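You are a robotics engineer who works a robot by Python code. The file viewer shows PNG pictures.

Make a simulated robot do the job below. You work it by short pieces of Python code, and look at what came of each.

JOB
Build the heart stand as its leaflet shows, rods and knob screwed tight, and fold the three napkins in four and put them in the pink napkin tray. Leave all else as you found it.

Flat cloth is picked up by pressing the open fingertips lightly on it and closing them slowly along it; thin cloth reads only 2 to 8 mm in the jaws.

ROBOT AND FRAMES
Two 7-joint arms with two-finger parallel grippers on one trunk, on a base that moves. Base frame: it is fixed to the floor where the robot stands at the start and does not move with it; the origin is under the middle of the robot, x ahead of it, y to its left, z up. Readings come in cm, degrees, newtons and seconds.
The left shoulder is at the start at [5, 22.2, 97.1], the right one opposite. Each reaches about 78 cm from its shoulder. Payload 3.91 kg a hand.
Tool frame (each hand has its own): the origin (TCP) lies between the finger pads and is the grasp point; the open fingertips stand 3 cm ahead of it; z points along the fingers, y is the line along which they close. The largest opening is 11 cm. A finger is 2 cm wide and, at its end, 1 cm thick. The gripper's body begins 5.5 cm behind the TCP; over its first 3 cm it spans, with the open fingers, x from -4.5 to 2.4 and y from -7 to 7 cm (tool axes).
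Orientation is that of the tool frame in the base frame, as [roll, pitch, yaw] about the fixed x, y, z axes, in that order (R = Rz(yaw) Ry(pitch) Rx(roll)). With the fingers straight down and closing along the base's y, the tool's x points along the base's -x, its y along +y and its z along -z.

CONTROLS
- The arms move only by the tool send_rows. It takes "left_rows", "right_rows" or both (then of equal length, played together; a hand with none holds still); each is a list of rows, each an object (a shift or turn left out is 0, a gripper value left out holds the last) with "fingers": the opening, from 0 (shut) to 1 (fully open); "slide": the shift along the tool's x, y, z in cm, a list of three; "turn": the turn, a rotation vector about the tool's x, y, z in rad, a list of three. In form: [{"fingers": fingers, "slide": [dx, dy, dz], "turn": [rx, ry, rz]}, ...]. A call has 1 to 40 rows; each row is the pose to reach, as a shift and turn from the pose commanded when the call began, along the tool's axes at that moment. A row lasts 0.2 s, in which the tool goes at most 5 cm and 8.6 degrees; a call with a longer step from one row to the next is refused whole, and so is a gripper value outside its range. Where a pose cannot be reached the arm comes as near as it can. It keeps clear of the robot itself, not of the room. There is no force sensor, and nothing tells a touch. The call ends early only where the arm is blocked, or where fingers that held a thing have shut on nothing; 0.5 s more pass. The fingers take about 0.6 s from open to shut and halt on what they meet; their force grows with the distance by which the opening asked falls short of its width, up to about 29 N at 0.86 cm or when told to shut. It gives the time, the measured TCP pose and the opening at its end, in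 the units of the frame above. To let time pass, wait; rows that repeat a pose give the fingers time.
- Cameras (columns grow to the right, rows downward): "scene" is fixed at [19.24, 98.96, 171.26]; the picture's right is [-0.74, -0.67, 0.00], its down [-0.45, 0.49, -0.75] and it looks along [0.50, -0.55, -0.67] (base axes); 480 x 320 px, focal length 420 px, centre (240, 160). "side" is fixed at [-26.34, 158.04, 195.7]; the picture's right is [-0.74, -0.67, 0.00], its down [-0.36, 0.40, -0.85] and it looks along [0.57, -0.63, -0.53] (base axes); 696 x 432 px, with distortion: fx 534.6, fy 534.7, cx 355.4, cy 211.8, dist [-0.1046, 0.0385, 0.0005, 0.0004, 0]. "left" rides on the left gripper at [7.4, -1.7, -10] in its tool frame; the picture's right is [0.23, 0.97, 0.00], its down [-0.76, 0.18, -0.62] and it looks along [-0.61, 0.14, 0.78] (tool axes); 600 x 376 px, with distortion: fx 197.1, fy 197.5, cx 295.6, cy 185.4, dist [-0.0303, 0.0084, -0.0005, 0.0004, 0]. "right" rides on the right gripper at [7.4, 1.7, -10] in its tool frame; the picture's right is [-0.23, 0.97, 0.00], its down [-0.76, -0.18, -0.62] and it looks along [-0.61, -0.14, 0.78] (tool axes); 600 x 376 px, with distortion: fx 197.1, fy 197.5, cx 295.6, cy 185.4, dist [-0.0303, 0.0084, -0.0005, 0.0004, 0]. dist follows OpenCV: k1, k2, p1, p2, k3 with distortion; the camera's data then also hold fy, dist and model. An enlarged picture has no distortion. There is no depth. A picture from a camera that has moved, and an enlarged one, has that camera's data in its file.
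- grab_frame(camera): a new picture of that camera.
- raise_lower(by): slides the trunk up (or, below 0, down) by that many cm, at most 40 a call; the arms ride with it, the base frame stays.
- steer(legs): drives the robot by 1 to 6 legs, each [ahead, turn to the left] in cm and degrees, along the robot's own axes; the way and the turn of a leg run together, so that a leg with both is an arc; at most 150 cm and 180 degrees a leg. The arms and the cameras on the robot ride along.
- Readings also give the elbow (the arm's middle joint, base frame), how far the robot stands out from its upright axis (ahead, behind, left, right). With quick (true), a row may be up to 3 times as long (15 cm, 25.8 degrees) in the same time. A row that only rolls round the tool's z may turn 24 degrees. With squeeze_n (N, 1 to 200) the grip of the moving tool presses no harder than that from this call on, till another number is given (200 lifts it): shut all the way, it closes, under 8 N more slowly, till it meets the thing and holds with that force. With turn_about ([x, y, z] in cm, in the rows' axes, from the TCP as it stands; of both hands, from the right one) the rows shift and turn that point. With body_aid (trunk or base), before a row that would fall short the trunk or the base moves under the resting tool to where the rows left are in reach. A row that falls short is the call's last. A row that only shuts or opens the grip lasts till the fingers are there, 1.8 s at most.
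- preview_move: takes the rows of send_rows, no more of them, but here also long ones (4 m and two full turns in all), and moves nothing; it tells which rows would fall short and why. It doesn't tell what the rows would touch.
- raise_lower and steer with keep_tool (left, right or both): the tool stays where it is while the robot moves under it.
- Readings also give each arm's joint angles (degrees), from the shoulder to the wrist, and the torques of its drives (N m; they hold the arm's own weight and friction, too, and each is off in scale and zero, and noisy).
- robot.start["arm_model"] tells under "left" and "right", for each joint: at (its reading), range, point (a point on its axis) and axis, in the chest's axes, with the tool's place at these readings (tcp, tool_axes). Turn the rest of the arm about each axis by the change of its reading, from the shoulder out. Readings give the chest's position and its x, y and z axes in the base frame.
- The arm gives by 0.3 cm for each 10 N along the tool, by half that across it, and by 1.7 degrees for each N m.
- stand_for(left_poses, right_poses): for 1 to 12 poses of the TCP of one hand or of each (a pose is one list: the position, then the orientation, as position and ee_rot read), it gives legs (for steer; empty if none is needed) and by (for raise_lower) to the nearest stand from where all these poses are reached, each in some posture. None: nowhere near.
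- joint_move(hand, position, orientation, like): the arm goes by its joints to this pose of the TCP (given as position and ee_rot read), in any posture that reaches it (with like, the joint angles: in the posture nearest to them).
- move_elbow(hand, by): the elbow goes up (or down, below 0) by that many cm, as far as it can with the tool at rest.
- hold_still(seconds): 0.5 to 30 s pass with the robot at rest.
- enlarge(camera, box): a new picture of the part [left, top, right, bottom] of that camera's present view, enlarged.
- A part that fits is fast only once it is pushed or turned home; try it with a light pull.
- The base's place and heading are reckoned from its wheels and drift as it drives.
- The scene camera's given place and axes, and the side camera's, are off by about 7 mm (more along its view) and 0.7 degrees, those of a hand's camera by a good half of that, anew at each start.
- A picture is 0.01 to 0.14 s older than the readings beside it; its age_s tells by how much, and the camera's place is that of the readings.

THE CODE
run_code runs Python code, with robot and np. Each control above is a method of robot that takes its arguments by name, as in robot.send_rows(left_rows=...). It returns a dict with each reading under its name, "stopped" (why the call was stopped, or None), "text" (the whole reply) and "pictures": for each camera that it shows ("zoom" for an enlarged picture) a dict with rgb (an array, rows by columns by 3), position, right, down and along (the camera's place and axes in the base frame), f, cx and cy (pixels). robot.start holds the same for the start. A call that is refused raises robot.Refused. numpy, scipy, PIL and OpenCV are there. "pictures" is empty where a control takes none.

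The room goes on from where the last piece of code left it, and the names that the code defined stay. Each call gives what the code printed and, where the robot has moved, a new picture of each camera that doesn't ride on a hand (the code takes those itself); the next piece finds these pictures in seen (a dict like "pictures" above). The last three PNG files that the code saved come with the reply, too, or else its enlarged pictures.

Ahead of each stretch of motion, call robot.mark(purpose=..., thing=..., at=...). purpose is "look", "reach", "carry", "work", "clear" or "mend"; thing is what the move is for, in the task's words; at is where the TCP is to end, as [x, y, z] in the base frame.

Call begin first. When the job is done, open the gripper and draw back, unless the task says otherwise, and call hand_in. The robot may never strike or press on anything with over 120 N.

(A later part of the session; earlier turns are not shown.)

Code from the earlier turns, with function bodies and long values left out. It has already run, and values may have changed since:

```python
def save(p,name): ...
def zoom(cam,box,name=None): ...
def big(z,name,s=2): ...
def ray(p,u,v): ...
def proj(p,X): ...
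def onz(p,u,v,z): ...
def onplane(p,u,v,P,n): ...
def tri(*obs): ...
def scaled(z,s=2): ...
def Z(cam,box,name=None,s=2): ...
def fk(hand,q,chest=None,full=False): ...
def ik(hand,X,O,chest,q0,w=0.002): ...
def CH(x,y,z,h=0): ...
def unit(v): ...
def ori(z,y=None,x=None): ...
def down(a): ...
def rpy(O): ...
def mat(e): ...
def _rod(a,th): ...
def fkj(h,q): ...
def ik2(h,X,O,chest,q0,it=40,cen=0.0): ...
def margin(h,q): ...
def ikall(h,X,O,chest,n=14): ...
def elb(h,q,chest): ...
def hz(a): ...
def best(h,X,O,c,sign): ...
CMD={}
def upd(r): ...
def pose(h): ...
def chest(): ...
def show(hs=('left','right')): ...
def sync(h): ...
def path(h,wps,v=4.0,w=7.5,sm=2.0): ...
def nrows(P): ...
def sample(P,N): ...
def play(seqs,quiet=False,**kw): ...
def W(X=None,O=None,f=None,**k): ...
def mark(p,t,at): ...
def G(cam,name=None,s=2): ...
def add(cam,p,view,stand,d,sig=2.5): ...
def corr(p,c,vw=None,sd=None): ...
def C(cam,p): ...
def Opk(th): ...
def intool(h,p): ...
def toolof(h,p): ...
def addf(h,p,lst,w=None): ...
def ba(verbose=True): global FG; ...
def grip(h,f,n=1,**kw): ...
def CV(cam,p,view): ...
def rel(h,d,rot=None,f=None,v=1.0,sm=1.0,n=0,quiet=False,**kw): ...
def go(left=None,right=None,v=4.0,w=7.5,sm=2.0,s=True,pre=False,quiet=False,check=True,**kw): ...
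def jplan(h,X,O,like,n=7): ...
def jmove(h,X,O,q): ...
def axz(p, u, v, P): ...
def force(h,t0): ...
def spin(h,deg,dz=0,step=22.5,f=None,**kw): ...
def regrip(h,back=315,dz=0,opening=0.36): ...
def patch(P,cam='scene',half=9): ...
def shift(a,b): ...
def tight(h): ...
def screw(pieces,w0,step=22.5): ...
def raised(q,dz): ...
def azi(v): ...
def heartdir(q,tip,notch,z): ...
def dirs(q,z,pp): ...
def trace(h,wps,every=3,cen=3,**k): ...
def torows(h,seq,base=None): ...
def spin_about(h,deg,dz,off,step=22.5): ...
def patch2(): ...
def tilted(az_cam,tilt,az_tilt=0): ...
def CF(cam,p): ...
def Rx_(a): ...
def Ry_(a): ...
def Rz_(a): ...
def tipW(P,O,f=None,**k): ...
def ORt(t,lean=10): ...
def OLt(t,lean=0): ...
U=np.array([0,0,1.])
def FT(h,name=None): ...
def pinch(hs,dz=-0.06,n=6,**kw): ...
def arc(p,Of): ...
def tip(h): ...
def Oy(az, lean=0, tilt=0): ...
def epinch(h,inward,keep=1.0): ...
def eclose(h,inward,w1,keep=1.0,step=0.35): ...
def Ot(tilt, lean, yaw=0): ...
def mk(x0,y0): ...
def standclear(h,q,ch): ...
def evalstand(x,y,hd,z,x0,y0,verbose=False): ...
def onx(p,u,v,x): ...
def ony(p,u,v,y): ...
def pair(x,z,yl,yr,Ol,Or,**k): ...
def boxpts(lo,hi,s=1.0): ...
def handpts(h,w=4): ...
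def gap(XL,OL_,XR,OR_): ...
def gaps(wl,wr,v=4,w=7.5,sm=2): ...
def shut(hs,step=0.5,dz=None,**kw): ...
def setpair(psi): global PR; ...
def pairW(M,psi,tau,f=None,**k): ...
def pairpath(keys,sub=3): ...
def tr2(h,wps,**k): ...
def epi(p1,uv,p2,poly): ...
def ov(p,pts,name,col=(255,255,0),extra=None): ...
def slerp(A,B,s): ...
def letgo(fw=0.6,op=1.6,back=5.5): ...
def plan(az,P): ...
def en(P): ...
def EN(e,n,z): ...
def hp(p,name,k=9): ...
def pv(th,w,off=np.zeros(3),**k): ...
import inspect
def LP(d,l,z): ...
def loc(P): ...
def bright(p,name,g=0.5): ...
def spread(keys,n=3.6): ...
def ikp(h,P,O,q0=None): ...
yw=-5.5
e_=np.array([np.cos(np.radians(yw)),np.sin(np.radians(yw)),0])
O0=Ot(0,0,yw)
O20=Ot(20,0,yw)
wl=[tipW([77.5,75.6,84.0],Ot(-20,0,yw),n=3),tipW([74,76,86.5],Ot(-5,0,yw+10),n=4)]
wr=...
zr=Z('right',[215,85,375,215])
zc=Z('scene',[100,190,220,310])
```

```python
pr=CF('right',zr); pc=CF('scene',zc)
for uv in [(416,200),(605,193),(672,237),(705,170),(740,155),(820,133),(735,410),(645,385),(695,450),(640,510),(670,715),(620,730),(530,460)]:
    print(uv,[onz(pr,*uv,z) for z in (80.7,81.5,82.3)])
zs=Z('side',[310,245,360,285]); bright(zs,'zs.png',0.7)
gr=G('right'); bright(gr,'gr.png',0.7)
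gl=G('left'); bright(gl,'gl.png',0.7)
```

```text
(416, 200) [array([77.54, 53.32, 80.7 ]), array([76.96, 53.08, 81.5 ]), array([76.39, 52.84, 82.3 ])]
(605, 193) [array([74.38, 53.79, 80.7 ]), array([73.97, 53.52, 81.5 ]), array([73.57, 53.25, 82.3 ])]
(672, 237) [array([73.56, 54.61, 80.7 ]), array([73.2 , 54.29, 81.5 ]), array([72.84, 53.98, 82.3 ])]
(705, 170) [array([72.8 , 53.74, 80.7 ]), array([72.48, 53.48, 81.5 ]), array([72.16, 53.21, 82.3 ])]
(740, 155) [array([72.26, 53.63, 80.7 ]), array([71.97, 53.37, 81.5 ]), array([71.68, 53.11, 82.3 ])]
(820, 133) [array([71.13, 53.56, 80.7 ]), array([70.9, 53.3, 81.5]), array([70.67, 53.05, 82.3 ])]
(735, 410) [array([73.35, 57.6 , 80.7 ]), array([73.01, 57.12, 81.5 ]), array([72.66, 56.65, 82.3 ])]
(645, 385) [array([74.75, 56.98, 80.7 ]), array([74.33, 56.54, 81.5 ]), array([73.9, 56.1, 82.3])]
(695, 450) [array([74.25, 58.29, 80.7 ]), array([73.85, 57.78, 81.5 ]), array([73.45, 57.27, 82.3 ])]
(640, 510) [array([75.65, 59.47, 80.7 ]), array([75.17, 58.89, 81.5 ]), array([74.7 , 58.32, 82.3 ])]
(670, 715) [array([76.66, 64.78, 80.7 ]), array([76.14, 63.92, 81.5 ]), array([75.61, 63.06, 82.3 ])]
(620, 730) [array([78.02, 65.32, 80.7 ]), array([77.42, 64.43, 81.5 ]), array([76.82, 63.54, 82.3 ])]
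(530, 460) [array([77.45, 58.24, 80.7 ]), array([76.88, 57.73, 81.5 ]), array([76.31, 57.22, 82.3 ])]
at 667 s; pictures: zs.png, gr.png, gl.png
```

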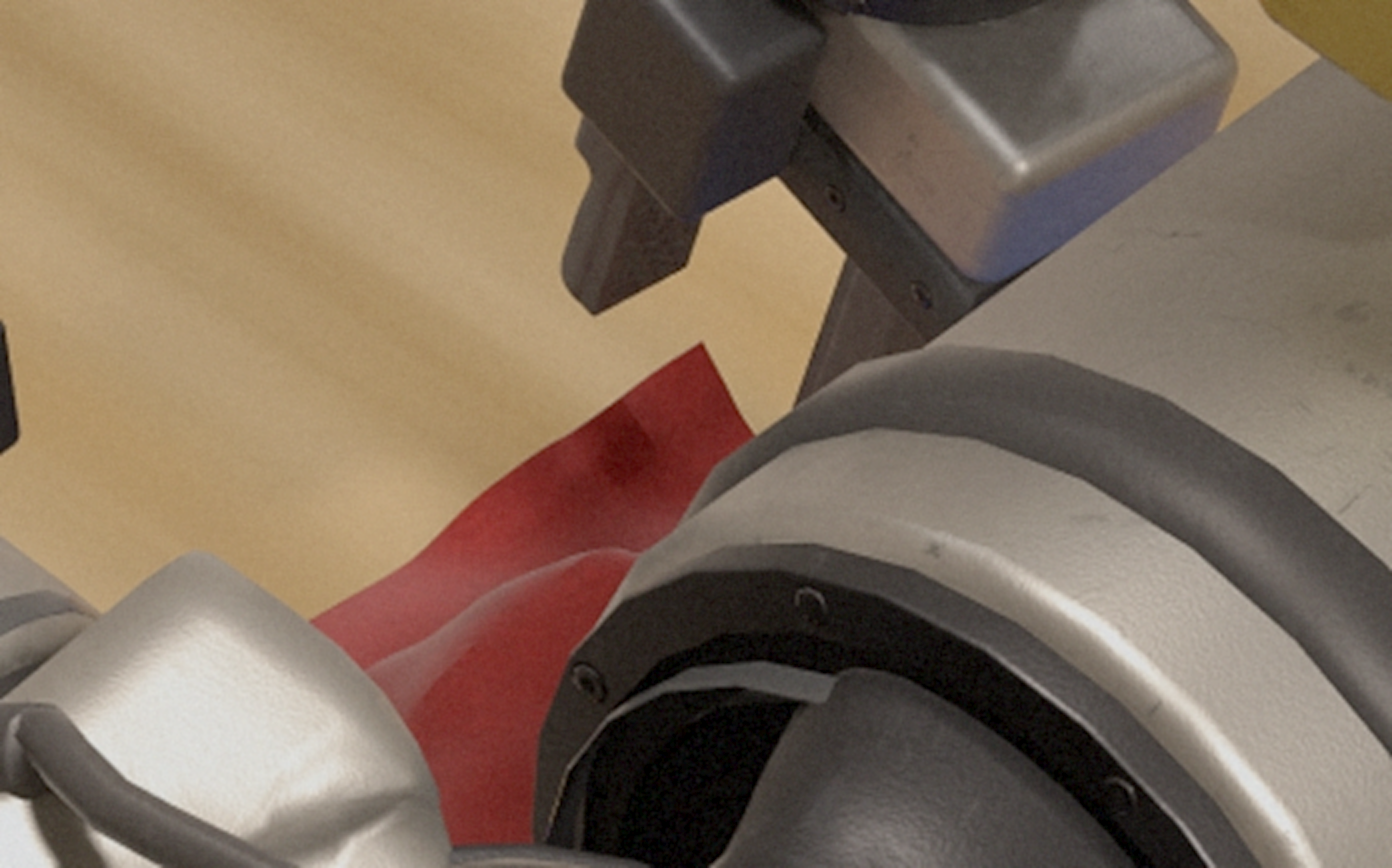

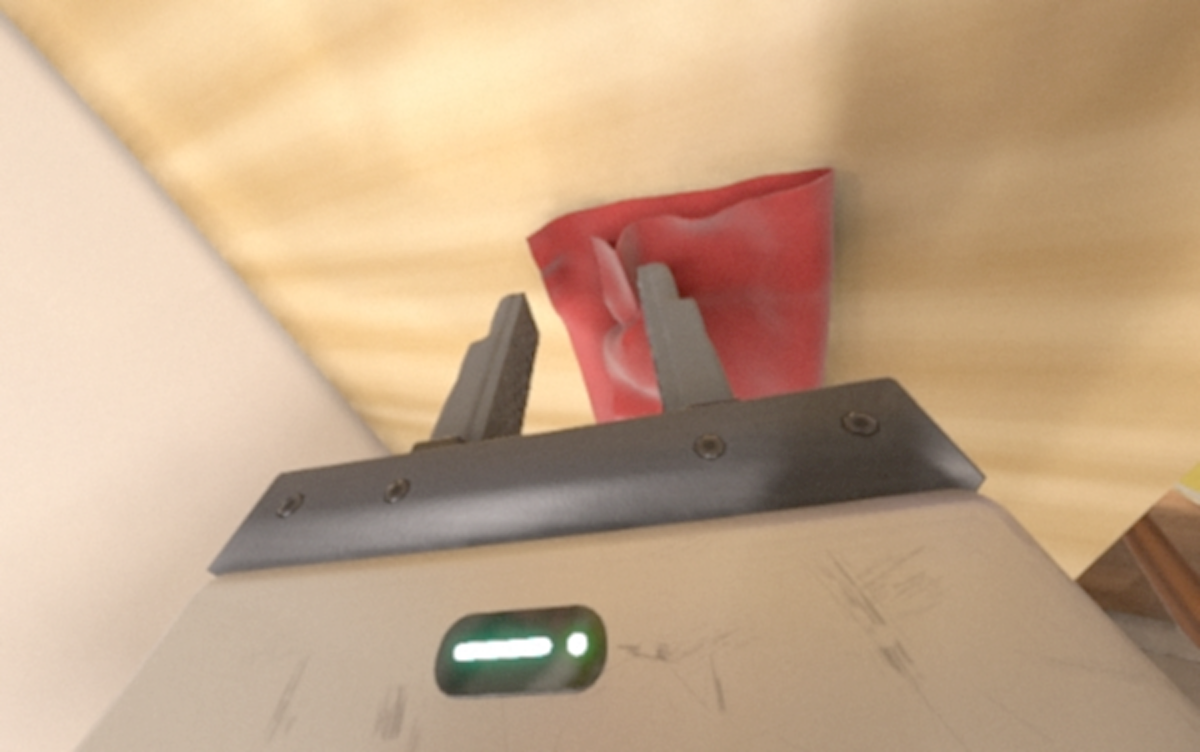

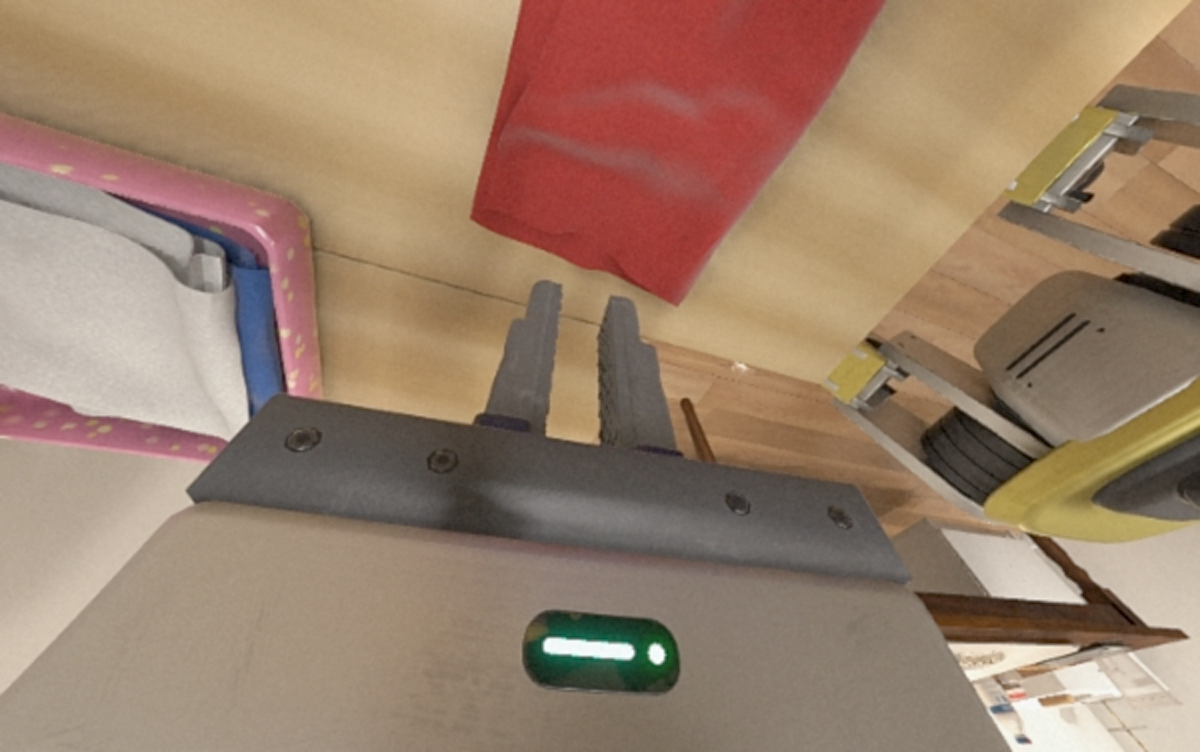

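```python
yw=-5.5
OFar=Rz_(yw+90)@Ot(0,0); ONear=Rz_(yw+90)@Ot(0,24)
PF=np.array([77.95,64.65,79.94]); PN=np.array([67.45,65.6,80.4])
wl=[tipW([68.5,73,86.5],Rz_(40)@Ot(0,14),3.5/11,n=6),tipW([66.8,67.5,84.5],Rz_(yw+80)@Ot(0,23),5/11,n=5.5),tipW(PN+2.3*U,ONear,5/11,n=3)]
wr=[tipW([77.5,58,85.3],Rz_(yw+38)@Ot(8,0),4.5/11,n=6),tipW([78.5,63,84],Rz_(yw+78)@Ot(1,0),5/11,n=5.5),tipW(PF+2.2*U,OFar,5/11,n=3)]
gaps(wl,wr); trace('left',wl); trace('right',wr); tr2('right',wr)
print(go(left=wl,right=wr,pre=True))
```

```text
gaps [np.float64(7.0), np.float64(6.5), np.float64(5.9), np.float64(5.5), np.float64(5.3), np.float64(5.4), np.float64(5.6), np.float64(5.2), np.float64(4.4), np.float64(3.7), np.float64(3.4), np.float64(3.4), np.float64(3.3), np.float64(2.9), np.float64(2.3), np.float64(2.0), np.float64(1.9)]
1 [74.07 75.94 89.52] [ 107.    5. -123.   88.  -64.   62.  -18.] 0.0 [ 65.  99. 122.]
4 [71.32 74.85 89.47] [ 109.    9. -123.  100.  -73.   52.   10.] 0.0 [ 64. 101. 123.]
7 [68.37 73.52 89.35] [ 112.    8. -124.  112.  -90.   45.   47.] 0.0 [ 64. 101. 124.]
10 [66.87 70.73 88.35] [ 109.    2. -121.  114. -105.   51.   82.] 0.0 [ 64.  98. 122.]
13 [65.83 67.81 87.14] [ 102.   -5. -117.  111. -113.   64.  106.] 0.0 [ 65.  94. 119.]
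16 [66.19 65.9  85.6 ] [  95.   -9. -115.  104. -116.   71.  113.] 0.0 [ 65.  92. 116.]
17 [66.24 65.72 85.44] [  94.   -9. -114.  103. -116.   73.  113.] 0.0 [ 65.  92. 115.]
1 [73.04 55.44 86.66] [ 100.   53. -123.  126.   58.  -65.   -1.] 0.0 [ 59.  31. 116.]
4 [74.91 56.5  87.4 ] [ 100.   51. -118.  119.   71.  -63.  -27.] 0.0 [ 59.  31. 116.]
7 [76.91 57.79 88.12] [  98.   47. -114.  109.   84.  -64.  -56.] 0.0 [ 61.  33. 116.]
10 [77.81 60.32 87.65] [  96.   41. -111.  102.   89.  -68.  -78.] 0.0 [ 63.  36. 115.]
13 [78.37 62.93 86.84] [  93.   34. -109.   96.   91.  -71.  -98.] 0.0 [ 65.  39. 115.]
16 [78.  64.5 85.3] [  90.   31. -109.   94.   89.  -71. -107.] 0.0 [ 65.  40. 113.]
17 [77.95 64.65 85.14] [  90.   31. -108.   94.   89.  -72. -108.] 0.0 [ 65.  40. 113.]
right stand clearance 9.9 end q [  90.   31. -108.   94.   89.  -72. -108.] 0.0
17 rows: every row is in reach
True
at 667 s; pictures: scene, side
```

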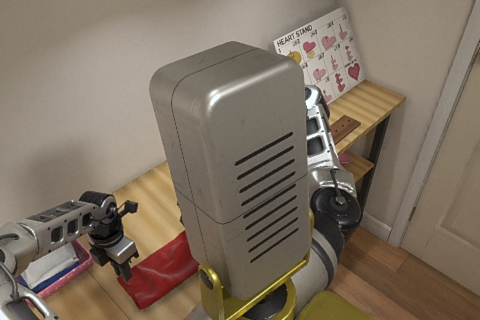

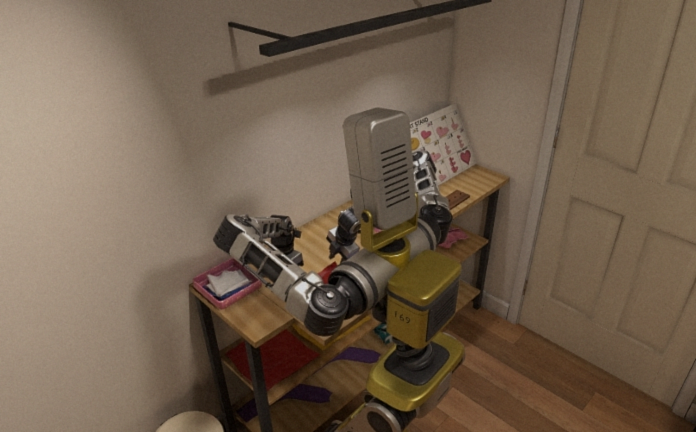

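```python
sv=dict(CMD)
CMD['left']=(PN-3*ONear[:,2]-0.1*U+0.2*e_,ONear); CMD['right']=(PF-3*OFar[:,2],OFar)
M=setpair(yw+90); PS=np.r_[M,yw+90,0]; print(M,PR['left'][0],PR['right'][0])
keysC=[([M[0],M[1],84],yw+90,0,2),([73.5,66,93.5],80,0,3.5),([77,71,97.5],50,5,6),([86,81,98],12,25,7),([96,84.4,97],-2.5,38,5),([100,84.4,95],-2.5,41,4)]
wl_,wr_,_=pairpath(keysC+[([101.2,85,93],-2.5,42,3),([94.3,85,88.4],-2.5,46,4),([90.2,85,84.3],-2.5,46,4)])
for h,wp,q in (('left',wl_,np.array([94.,-9,-114,103,-116,73,113])),('right',wr_,np.array([90.,31,-108,94,89,-72,-108]))):
    for i,p in enumerate(wp):
        q,e=ik2(h,p['X'],p['O'],chest(),q,it=20,cen=3)
        if i%3==2: print(h,p['X'].round(1),q.round(),round(e,2),elb(h,q,chest()).round(), round(standclear(h,q,chest()),1))
CMD.update(sv)
```

```text
[72.8  65.12 79.94] [-0.03  5.17  0.36] [ 0.03 -5.17  0.  ]
left [66.4 65.7 87.1] [  91.   -7. -109.  104. -118.   78.  109.] 0.0 [ 65.  93. 114.] 27.5
left [67.2 67.1 96.6] [ 101.   -0.  -98.  110. -106.   82.  100.] 0.0 [ 65.  96. 120.] 30.2
left [ 71.9  74.9 100.6] [ 106.   21.  -98.  116. -100.   71.   54.] 0.0 [ 63. 107. 121.] 40.2
left [ 83.4  87.  100.8] [ 102.   42. -100.  105.  -98.   55.  -19.] 0.0 [ 58. 117. 118.] 50.7
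left [94.3 90.9 99.4] [ 91.  38. -94.  78. -87.  44. -65.] 0.0 [ 60. 115. 114.] 56.1
left [98.2 90.9 97.3] [ 86.  32. -91.  65. -85.  40. -74.] 0.0 [ 61. 112. 112.] 56.2
left [99.4 91.5 95.3] [ 83.  30. -89.  61. -84.  39. -79.] 0.0 [ 62. 111. 111.] 56.6
left [92.3 91.5 90.5] [  79.   43.  -95.   85. -109.   27.  -54.] 0.0 [ 58. 117. 109.] 54.7
left [88.2 91.5 86.4] [  71.   47.  -93.   93. -125.   26.  -42.] 0.0 [ 55. 118. 107.] 53.7
right [78.  64.6 87. ] [  90.   32. -105.   95.   89.  -75. -108.] 0.0 [ 65.  40. 113.] 10.2
right [78.6 65.1 96.5] [ 100.   32. -100.   95.   98.  -84. -105.] 0.0 [ 65.  40. 118.] 13.2
right [ 80.8  67.5 100.5] [104.  28. -99.  90. 101. -83. -76.] 0.0 [ 65.  41. 120.] 15.5
right [ 85.9  75.7 100.7] [ 105.   16. -102.   86.   82.  -71.  -26.] 0.0 [ 67.  48. 121.] 19.8
right [94.  79.3 99.4] [  99.    1. -104.   63.   68.  -68.  -15.] 0.0 [ 68.  55. 118.] 24.2
right [97.8 79.3 97.3] [  93.   -3. -102.   51.   62.  -64.  -20.] 0.0 [ 68.  57. 115.] 24.9
right [99.  79.9 95.2] [  89.   -6. -100.   43.   57.  -61.  -23.] 0.0 [ 67.  59. 113.] 25.9
right [91.9 79.9 90.5] [  85.    2. -103.   71.   42.  -69.   -0.] 0.0 [ 68.  55. 111.] 21.1
right [87.8 79.9 86.4] [  79.    4. -104.   79.   34.  -73.    6.] 0.0 [ 67.  54. 108.] 19.8
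at 667 s; pictures: none, as the robot has not moved
```

```python
mark('reach','middle of the half-folded red napkin',list(PF+3*U))
r=go(left=wl,right=wr)
gl=G('left'); bright(gl,'gl.png',0.7)
gr=G('right'); bright(gr,'gr.png',0.7)
zr=Z('right',[220,90,380,210]); bright(zr,'zr.png',0.7)
```

```text
left [66.24, 65.76, 85.41] [180.0, -24.0, -5.6] w 5.07 q [99.4, -12.0, -118.4, 103.3, -112.7, 66.8, 115.6] tq [10.87, 2.19, 3.94, -1.98, -0.47, 0.25, -0.1] elb [64.8, 90.4, 117.7]
right [77.97, 64.7, 85.15] [179.8, 0.2, -5.6] w 5.07 q [97.1, 27.6, -118.6, 94.0, 95.3, -64.7, -107.9] tq [11.98, -1.18, 5.49, -0.65, 0.14, -0.07, -0.07] elb [65.8, 41.6, 116.4]
t 670.3 stopped None base [32.07, 74.83, 2.7] chest [32.04, 74.4, 113.96]
left err [ 0.    0.04 -0.03] [-0.  -0.  -0.1]
right err [0.02 0.05 0.01] [-0.18  0.22 -0.1 ]
at 670 s; pictures: scene, side, gl.png, gr.png, zr.png
```

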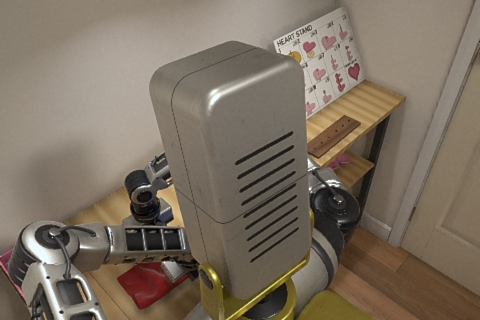

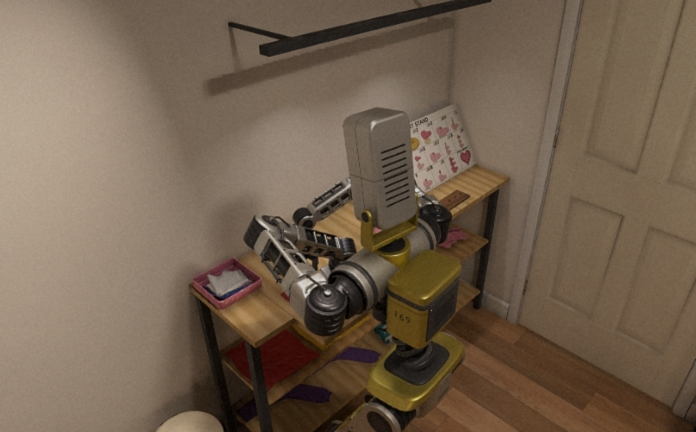

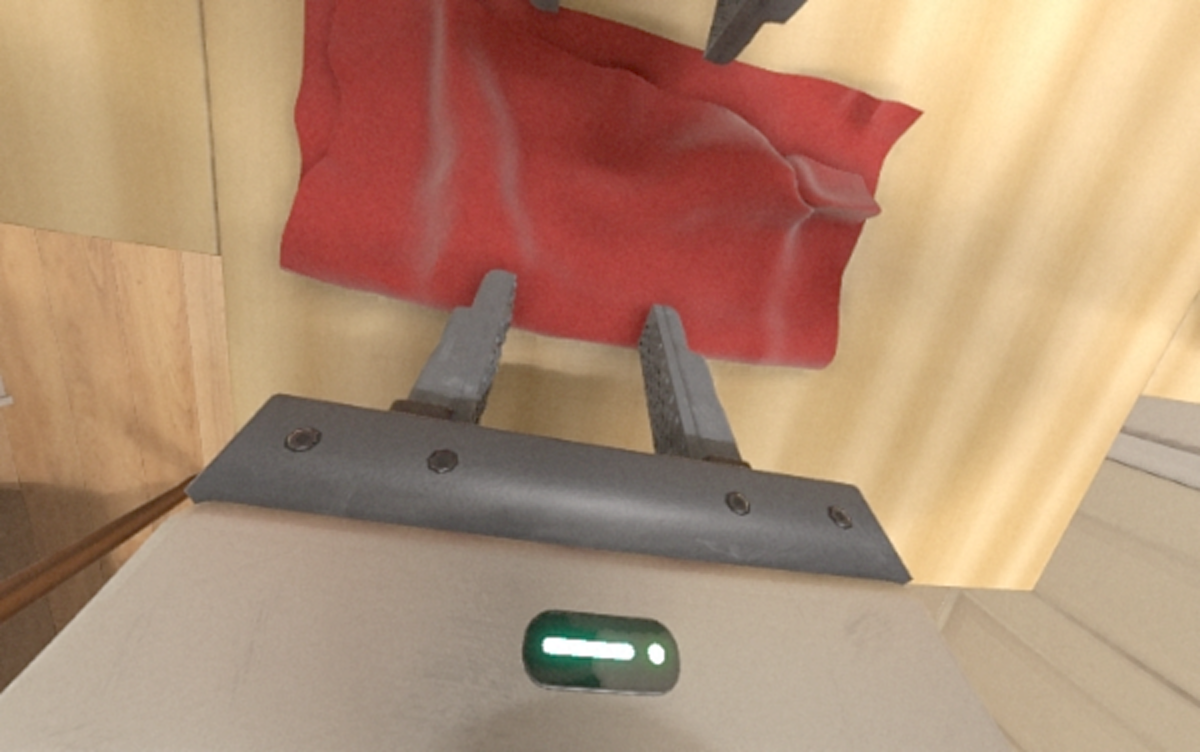

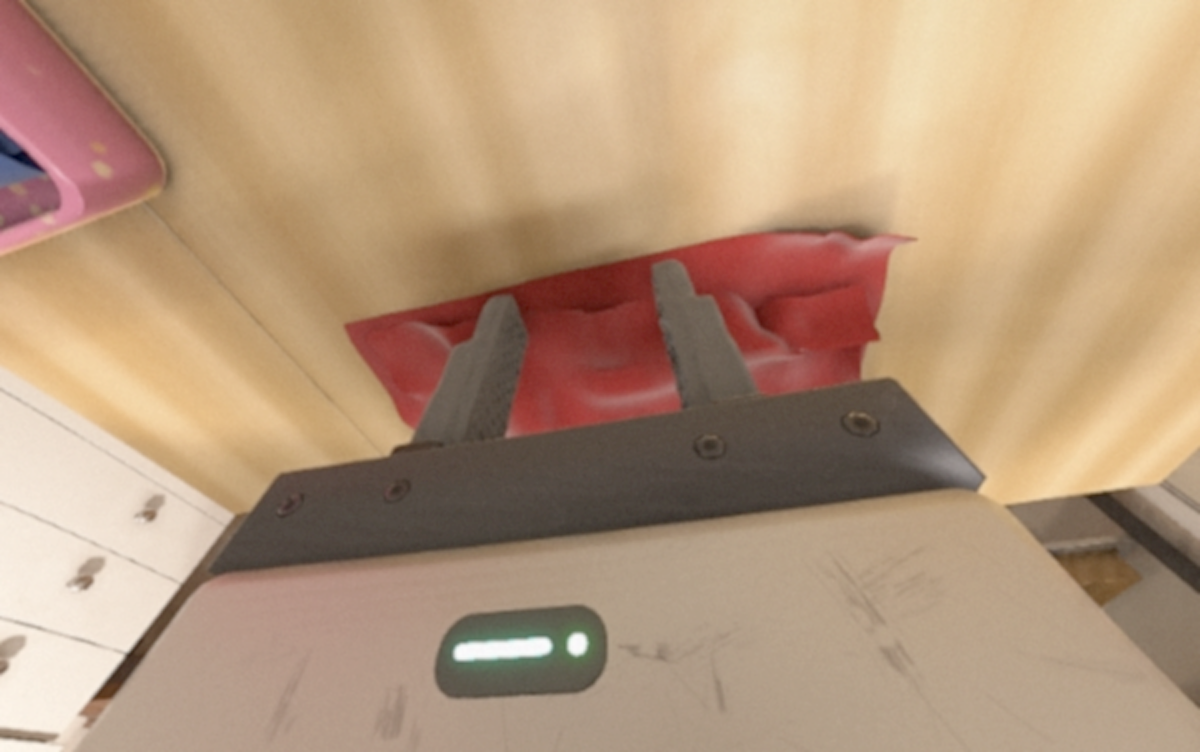

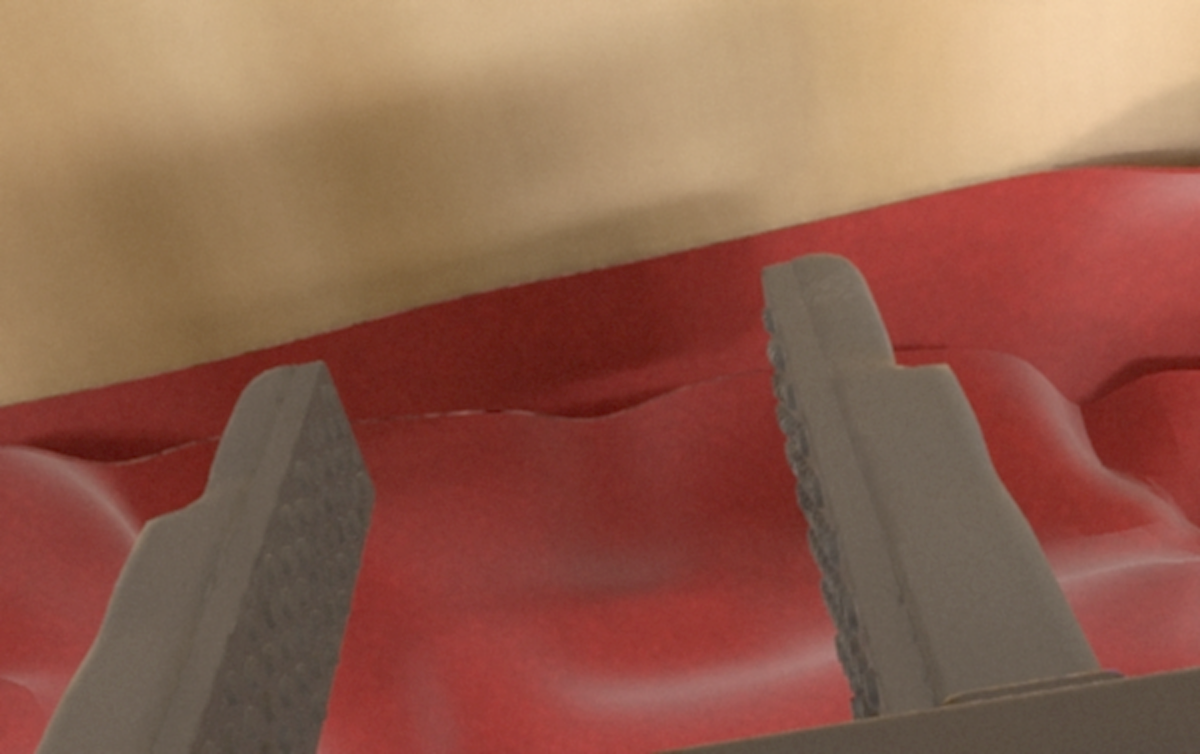

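```python
pl=CF('left',gl); pr=CF('right',gr); pz=CF('right',zr)
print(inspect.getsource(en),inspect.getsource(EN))
print('tips',en(tip('left')),en(tip('right')))
print('hem (right cam)',[en(onz(pz,*uv,80.35)) for uv in [(0,405),(200,362),(400,313),(600,268),(800,222),(1000,178)]])
print('top edge (right cam)',[en(onz(pz,*uv,80.75)) for uv in [(0,445),(120,462),(215,438),(360,420),(500,410),(590,417),(690,385),(770,370),(900,348),(990,350)]])
print('hem (left cam)',[en(onz(pl,*uv,80.35)) for uv in [(565,8),(640,32),(700,50),(780,72),(922,112)]])
print('top (left cam)',[en(onz(pl,*uv,80.75)) for uv in [(520,30),(590,62),(635,72),(660,88),(720,105),(785,158)]])
print('crease',[en(onz(pl,*uv,80.9)) for uv in [(281,266),(360,288),(440,308),(530,332),(620,345),(720,360),(830,367)]])
print('C',en(onz(pr,345,326,80.4)),'D',en(tri((pr,917,239),(pl,922,112))[0]), 'ridge',tri((pr,880,338),(pl,881,211)), 'A',tri((pr,866,288),(pl,862,177)))
print('left side',[en(onz(pl,*uv,80.5)) for uv in [(306,0),(296,115),(301,175),(281,266)]],[en(onz(pl,*uv,80.8)) for uv in [(330,20),(338,100),(322,155)]])
print('right side',[en(onz(pl,*uv,80.5)) for uv in [(890,150),(875,195),(845,265),(836,350)]])
```

```text
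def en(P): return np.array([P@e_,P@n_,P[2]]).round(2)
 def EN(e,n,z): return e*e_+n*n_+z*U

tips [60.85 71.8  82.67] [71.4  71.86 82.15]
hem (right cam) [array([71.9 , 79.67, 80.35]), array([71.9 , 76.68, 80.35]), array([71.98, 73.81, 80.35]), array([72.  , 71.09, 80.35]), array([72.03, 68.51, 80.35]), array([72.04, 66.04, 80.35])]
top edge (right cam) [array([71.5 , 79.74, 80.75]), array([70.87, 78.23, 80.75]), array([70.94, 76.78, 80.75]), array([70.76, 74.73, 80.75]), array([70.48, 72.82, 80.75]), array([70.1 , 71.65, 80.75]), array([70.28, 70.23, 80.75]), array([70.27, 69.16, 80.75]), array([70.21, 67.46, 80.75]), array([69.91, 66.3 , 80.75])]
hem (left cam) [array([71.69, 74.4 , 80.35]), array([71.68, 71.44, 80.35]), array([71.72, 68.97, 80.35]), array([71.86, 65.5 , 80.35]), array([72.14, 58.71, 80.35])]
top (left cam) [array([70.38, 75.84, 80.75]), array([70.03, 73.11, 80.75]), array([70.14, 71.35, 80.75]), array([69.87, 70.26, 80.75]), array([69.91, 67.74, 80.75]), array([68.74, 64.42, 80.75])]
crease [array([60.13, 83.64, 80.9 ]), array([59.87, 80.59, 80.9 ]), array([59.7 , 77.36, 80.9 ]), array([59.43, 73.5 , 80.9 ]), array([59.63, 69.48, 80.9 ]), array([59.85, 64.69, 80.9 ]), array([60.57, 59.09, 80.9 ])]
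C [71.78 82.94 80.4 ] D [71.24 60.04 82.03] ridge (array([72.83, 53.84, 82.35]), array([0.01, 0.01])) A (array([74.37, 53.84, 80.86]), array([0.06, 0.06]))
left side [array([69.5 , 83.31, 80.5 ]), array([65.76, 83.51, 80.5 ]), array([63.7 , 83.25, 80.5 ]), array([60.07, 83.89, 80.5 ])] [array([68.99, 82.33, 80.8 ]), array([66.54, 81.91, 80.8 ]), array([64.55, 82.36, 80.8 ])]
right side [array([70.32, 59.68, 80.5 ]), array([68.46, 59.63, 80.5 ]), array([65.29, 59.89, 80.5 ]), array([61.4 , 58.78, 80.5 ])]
at 670 s; pictures: none, as the robot has not moved
```

```python
PF=EN(71.62,71.55,79.94); PN=EN(60.9,71.7,80.4)
wl=[tipW(PN+0.9*U,ONear,n=2),tipW(PN,ONear,n=2.5)]
wr=[tipW(PF+0.9*U,OFar,n=2),tipW(PF,OFar,n=2.5)]
mark('reach','middle of the half-folded red napkin',list(PF+3*U))
r=go(left=wl,right=wr,sm=0.8)
print(en(tip('left')),en(tip('right')))
zr=Z('right',[220,90,380,210]); bright(zr,'zr.png',0.7)
gl=G('left'); bright(gl,'gl.png',0.7)
```

```text
left [66.26, 65.58, 83.33] [-179.9, -24.2, -5.7] w 4.92 q [94.5, -11.8, -118.6, 101.4, -116.7, 68.4, 115.0] tq [10.11, 0.91, 3.22, -1.55, -0.01, -0.03, -0.05] elb [65.0, 90.5, 115.0]
right [78.06, 64.35, 83.1] [-180.0, -0.1, -5.3] w 4.95 q [94.9, 27.5, -119.3, 92.9, 93.4, -62.9, -108.4] tq [10.52, -1.45, 4.85, 0.19, -0.03, 0.03, -0.06] elb [65.9, 41.6, 115.1]
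t 672.1 stopped None base [32.07, 74.83, 2.7] chest [31.98, 74.41, 113.71]
left err [-0.02 -0.07  0.19] [ 0.07 -0.21 -0.16]
right err [-0.09 -0.01  0.16] [-0.01 -0.1   0.2 ]
[60.9  71.63 80.59] [71.54 71.54 80.1 ]
at 672 s; pictures: scene, side, zr.png, gl.png
```

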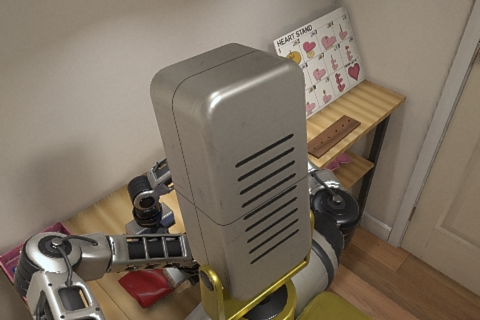

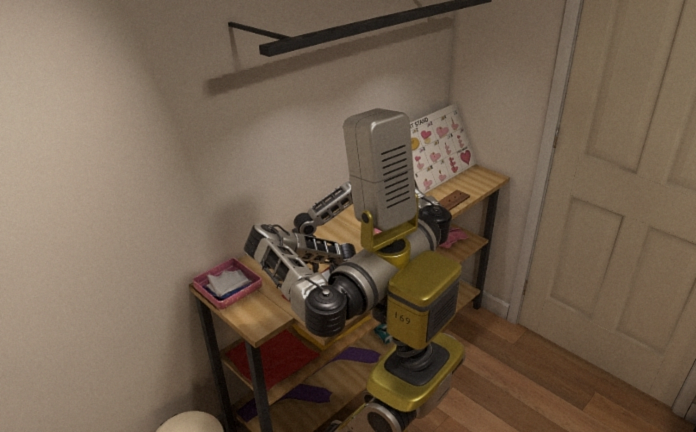

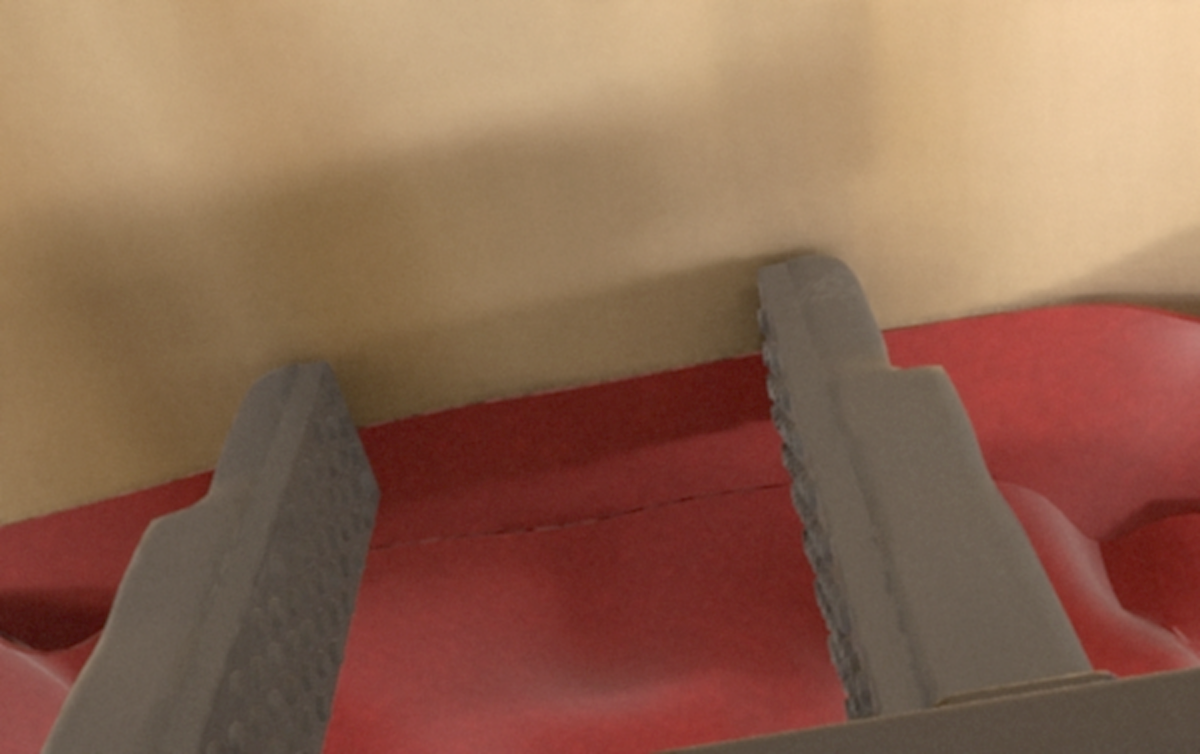

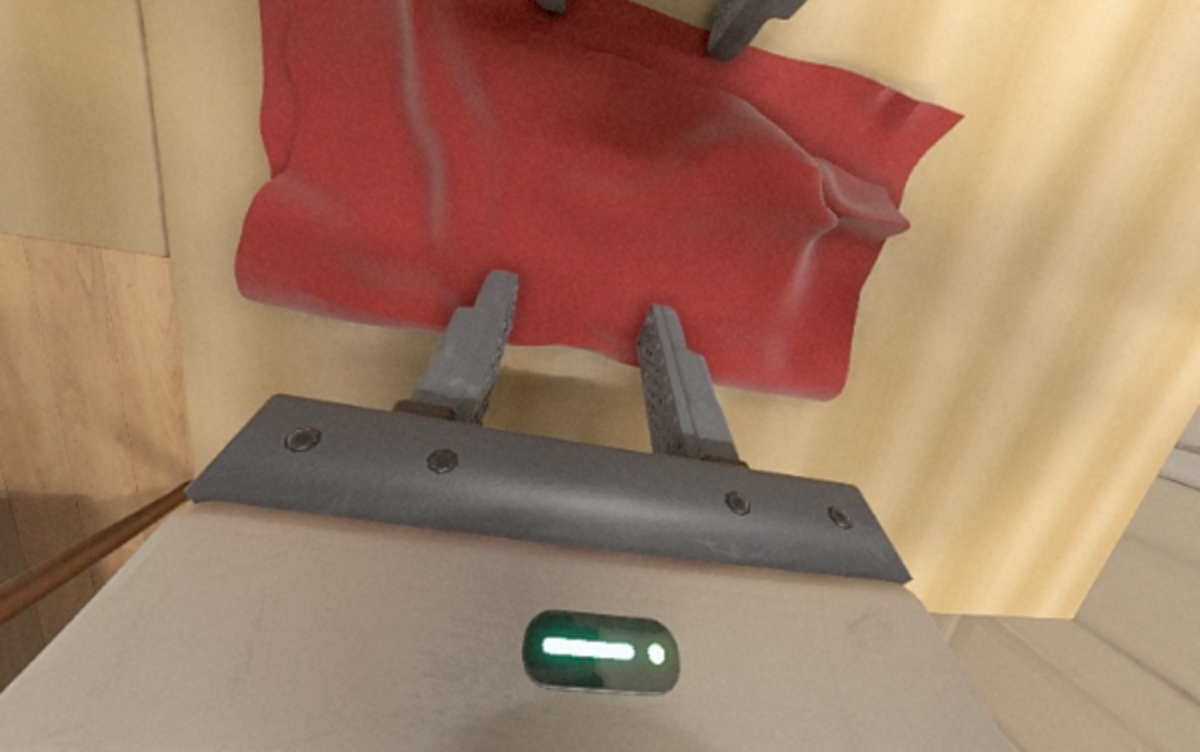

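```python
mark('work','pinch the middle of the red napkin',list(PF+3*U))
shut(['left','right'],step=0.5)
zr=Z('right',[220,90,380,210]); bright(zr,'zr.png',0.7)
gl=G('left'); bright(gl,'gl.png',0.7)
show()
```

```text
{'left': 0.39, 'right': 0.21} 685.6 None
left [66.29, 65.55, 83.33] [-179.8, -24.2, -5.7] w 0.39 q [94.1, -11.9, -118.8, 101.1, -116.9, 68.4, 114.9] tq [9.83, 1.0, 3.0, -1.07, 0.22, 0.11, -0.11] elb [65.0, 90.5, 115.1]
right [78.07, 64.38, 83.09] [180.0, 0.2, -5.5] w 0.21 q [95.1, 27.1, -119.9, 92.4, 94.1, -62.3, -108.6] tq [10.63, -1.25, 4.81, 0.2, -0.03, 0.07, -0.08] elb [66.0, 41.8, 115.3]
t 685.6 stopped None base [32.07, 74.83, 2.7] chest [31.99, 74.4, 113.94]
at 686 s; pictures: scene, side, zr.png, gl.png
```

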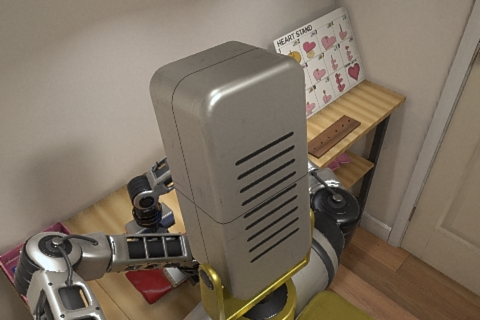

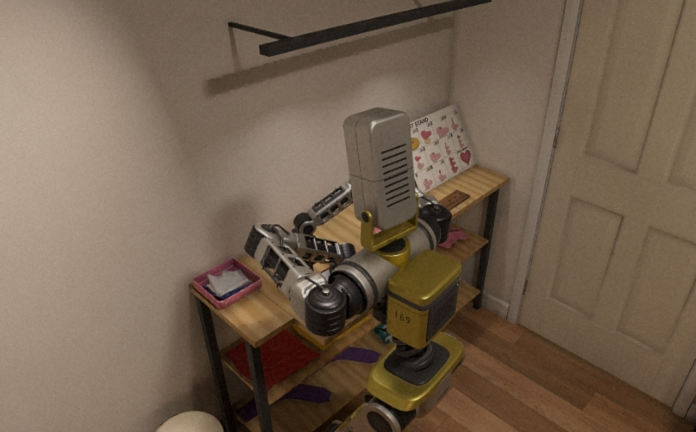

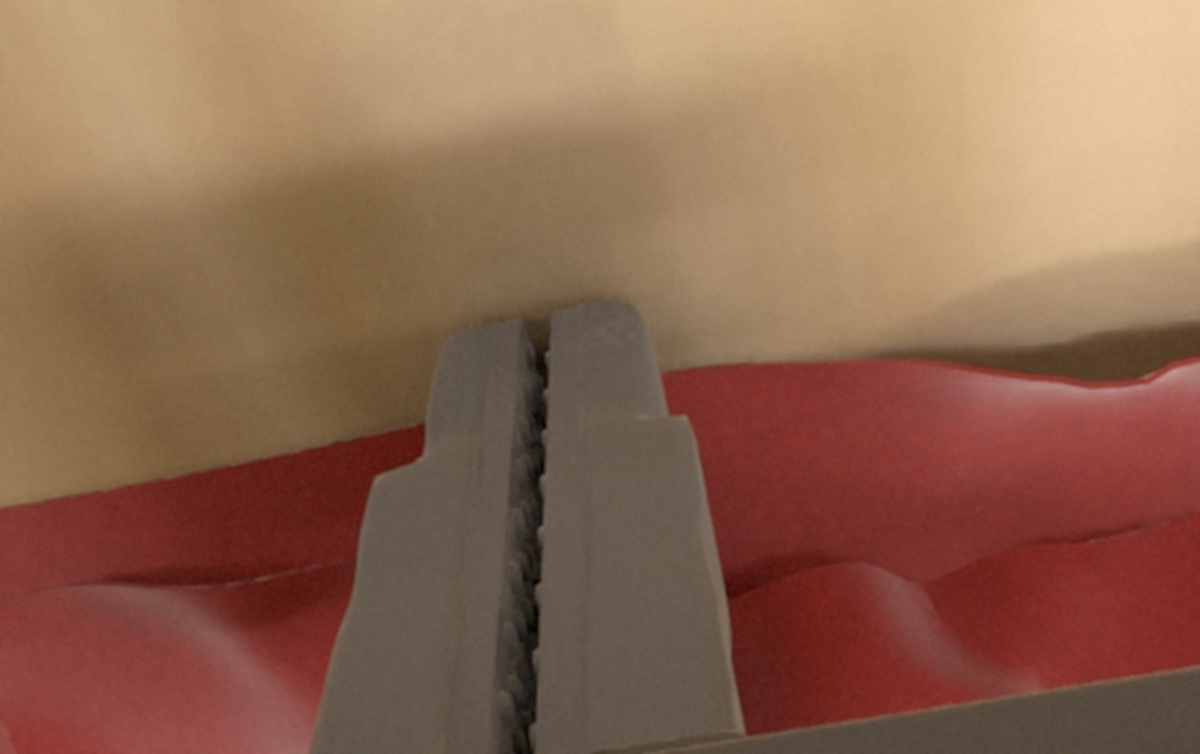

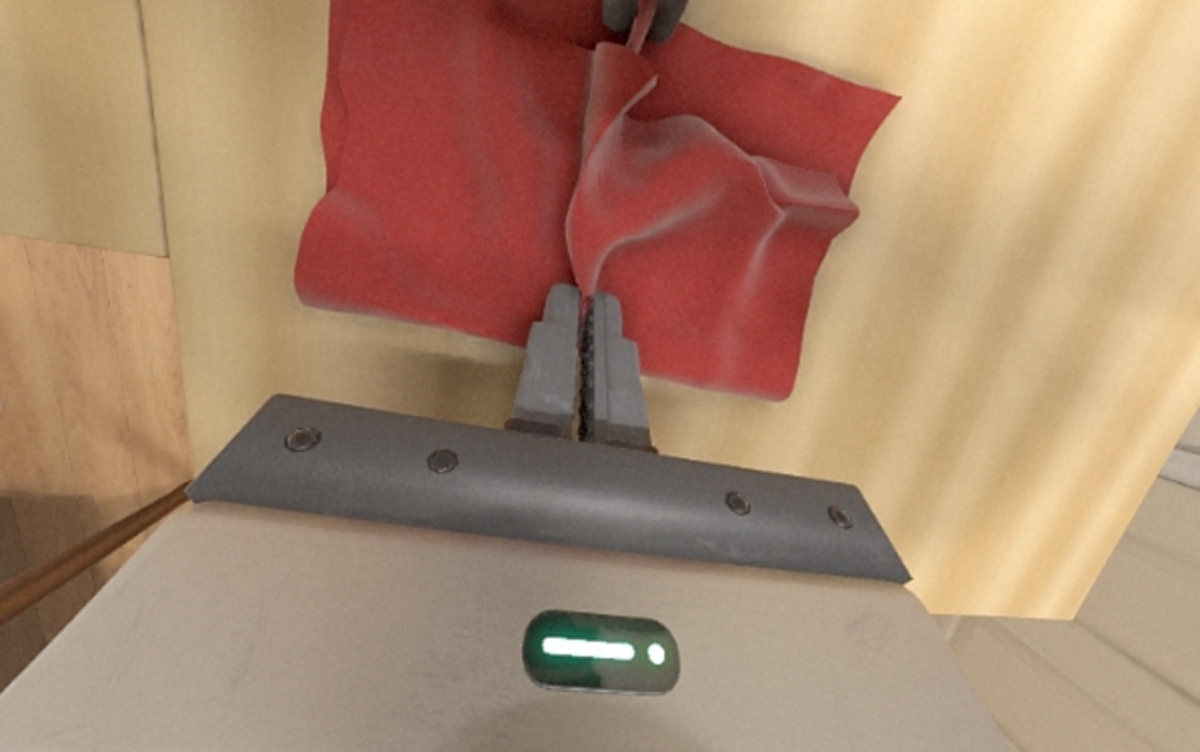

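```python
sync('left');sync('right')
X,O=CMD['left']; cl=(X.copy(),O.copy()); CMD['left']=(X+0.2*e_-0.1*U,O); M=setpair(yw+90); CMD['left']=cl; PS=np.r_[M,yw+90,0]
print(M,PR['left'][0],PR['right'][0])
wl,wr,PSn=pairpath([([M[0],M[1],84],yw+90,0,2.5),([73.3,65.5,93.5],82,0,4.5)])
mark('work','fold the red napkin a second time',[78.5,64.8,96.5])
r=go(left=wl,right=wr,s=False,sm=1.5); PS=PSn
```

```text
[72.89 64.9  80.09] [0.02 5.2  0.4 ] [-0.02 -5.2   0.  ]
left [66.96, 66.48, 96.44] [-179.9, -24.0, -8.0] w 0.24 q [107.7, -3.3, -102.9, 108.4, -101.4, 76.1, 103.7] tq [11.19, 3.02, 4.08, -2.55, -0.54, 0.06, -0.08] elb [64.4, 94.6, 122.4]
right [78.47, 64.65, 96.4] [-179.9, 0.0, -7.9] w 0.21 q [109.2, 30.2, -112.8, 96.0, 105.6, -75.9, -108.6] tq [11.6, -1.77, 5.85, -1.27, 0.01, -0.02, -0.1] elb [64.2, 40.4, 121.9]
t 687.9 stopped None base [32.07, 74.83, 2.7] chest [32.04, 74.39, 113.86]
left err [ 0.02  0.07 -0.2 ] [-0.06  0.21  0.16]
right err [ 0.01 -0.1  -0.1 ] [ 0.07 -0.21  0.1 ]
at 688 s; pictures: scene, side
```

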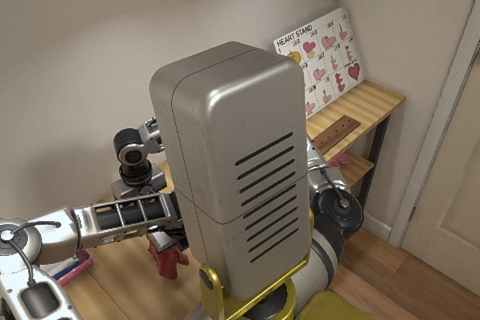

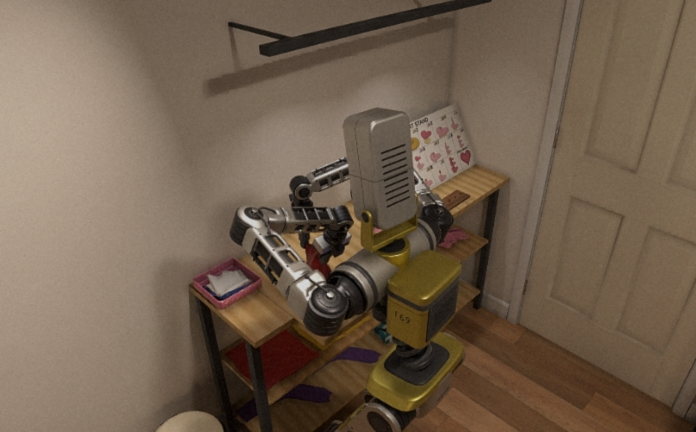

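```python
gl=G('left'); bright(gl,'gl.png',0.7)
gr=G('right'); bright(gr,'gr.png',0.7)
zc=Z('scene',[100,190,220,310]); bright(zc,'zc.png',0.7)
```

```text
at 689 s; pictures: gl.png, gr.png, zc.png
```

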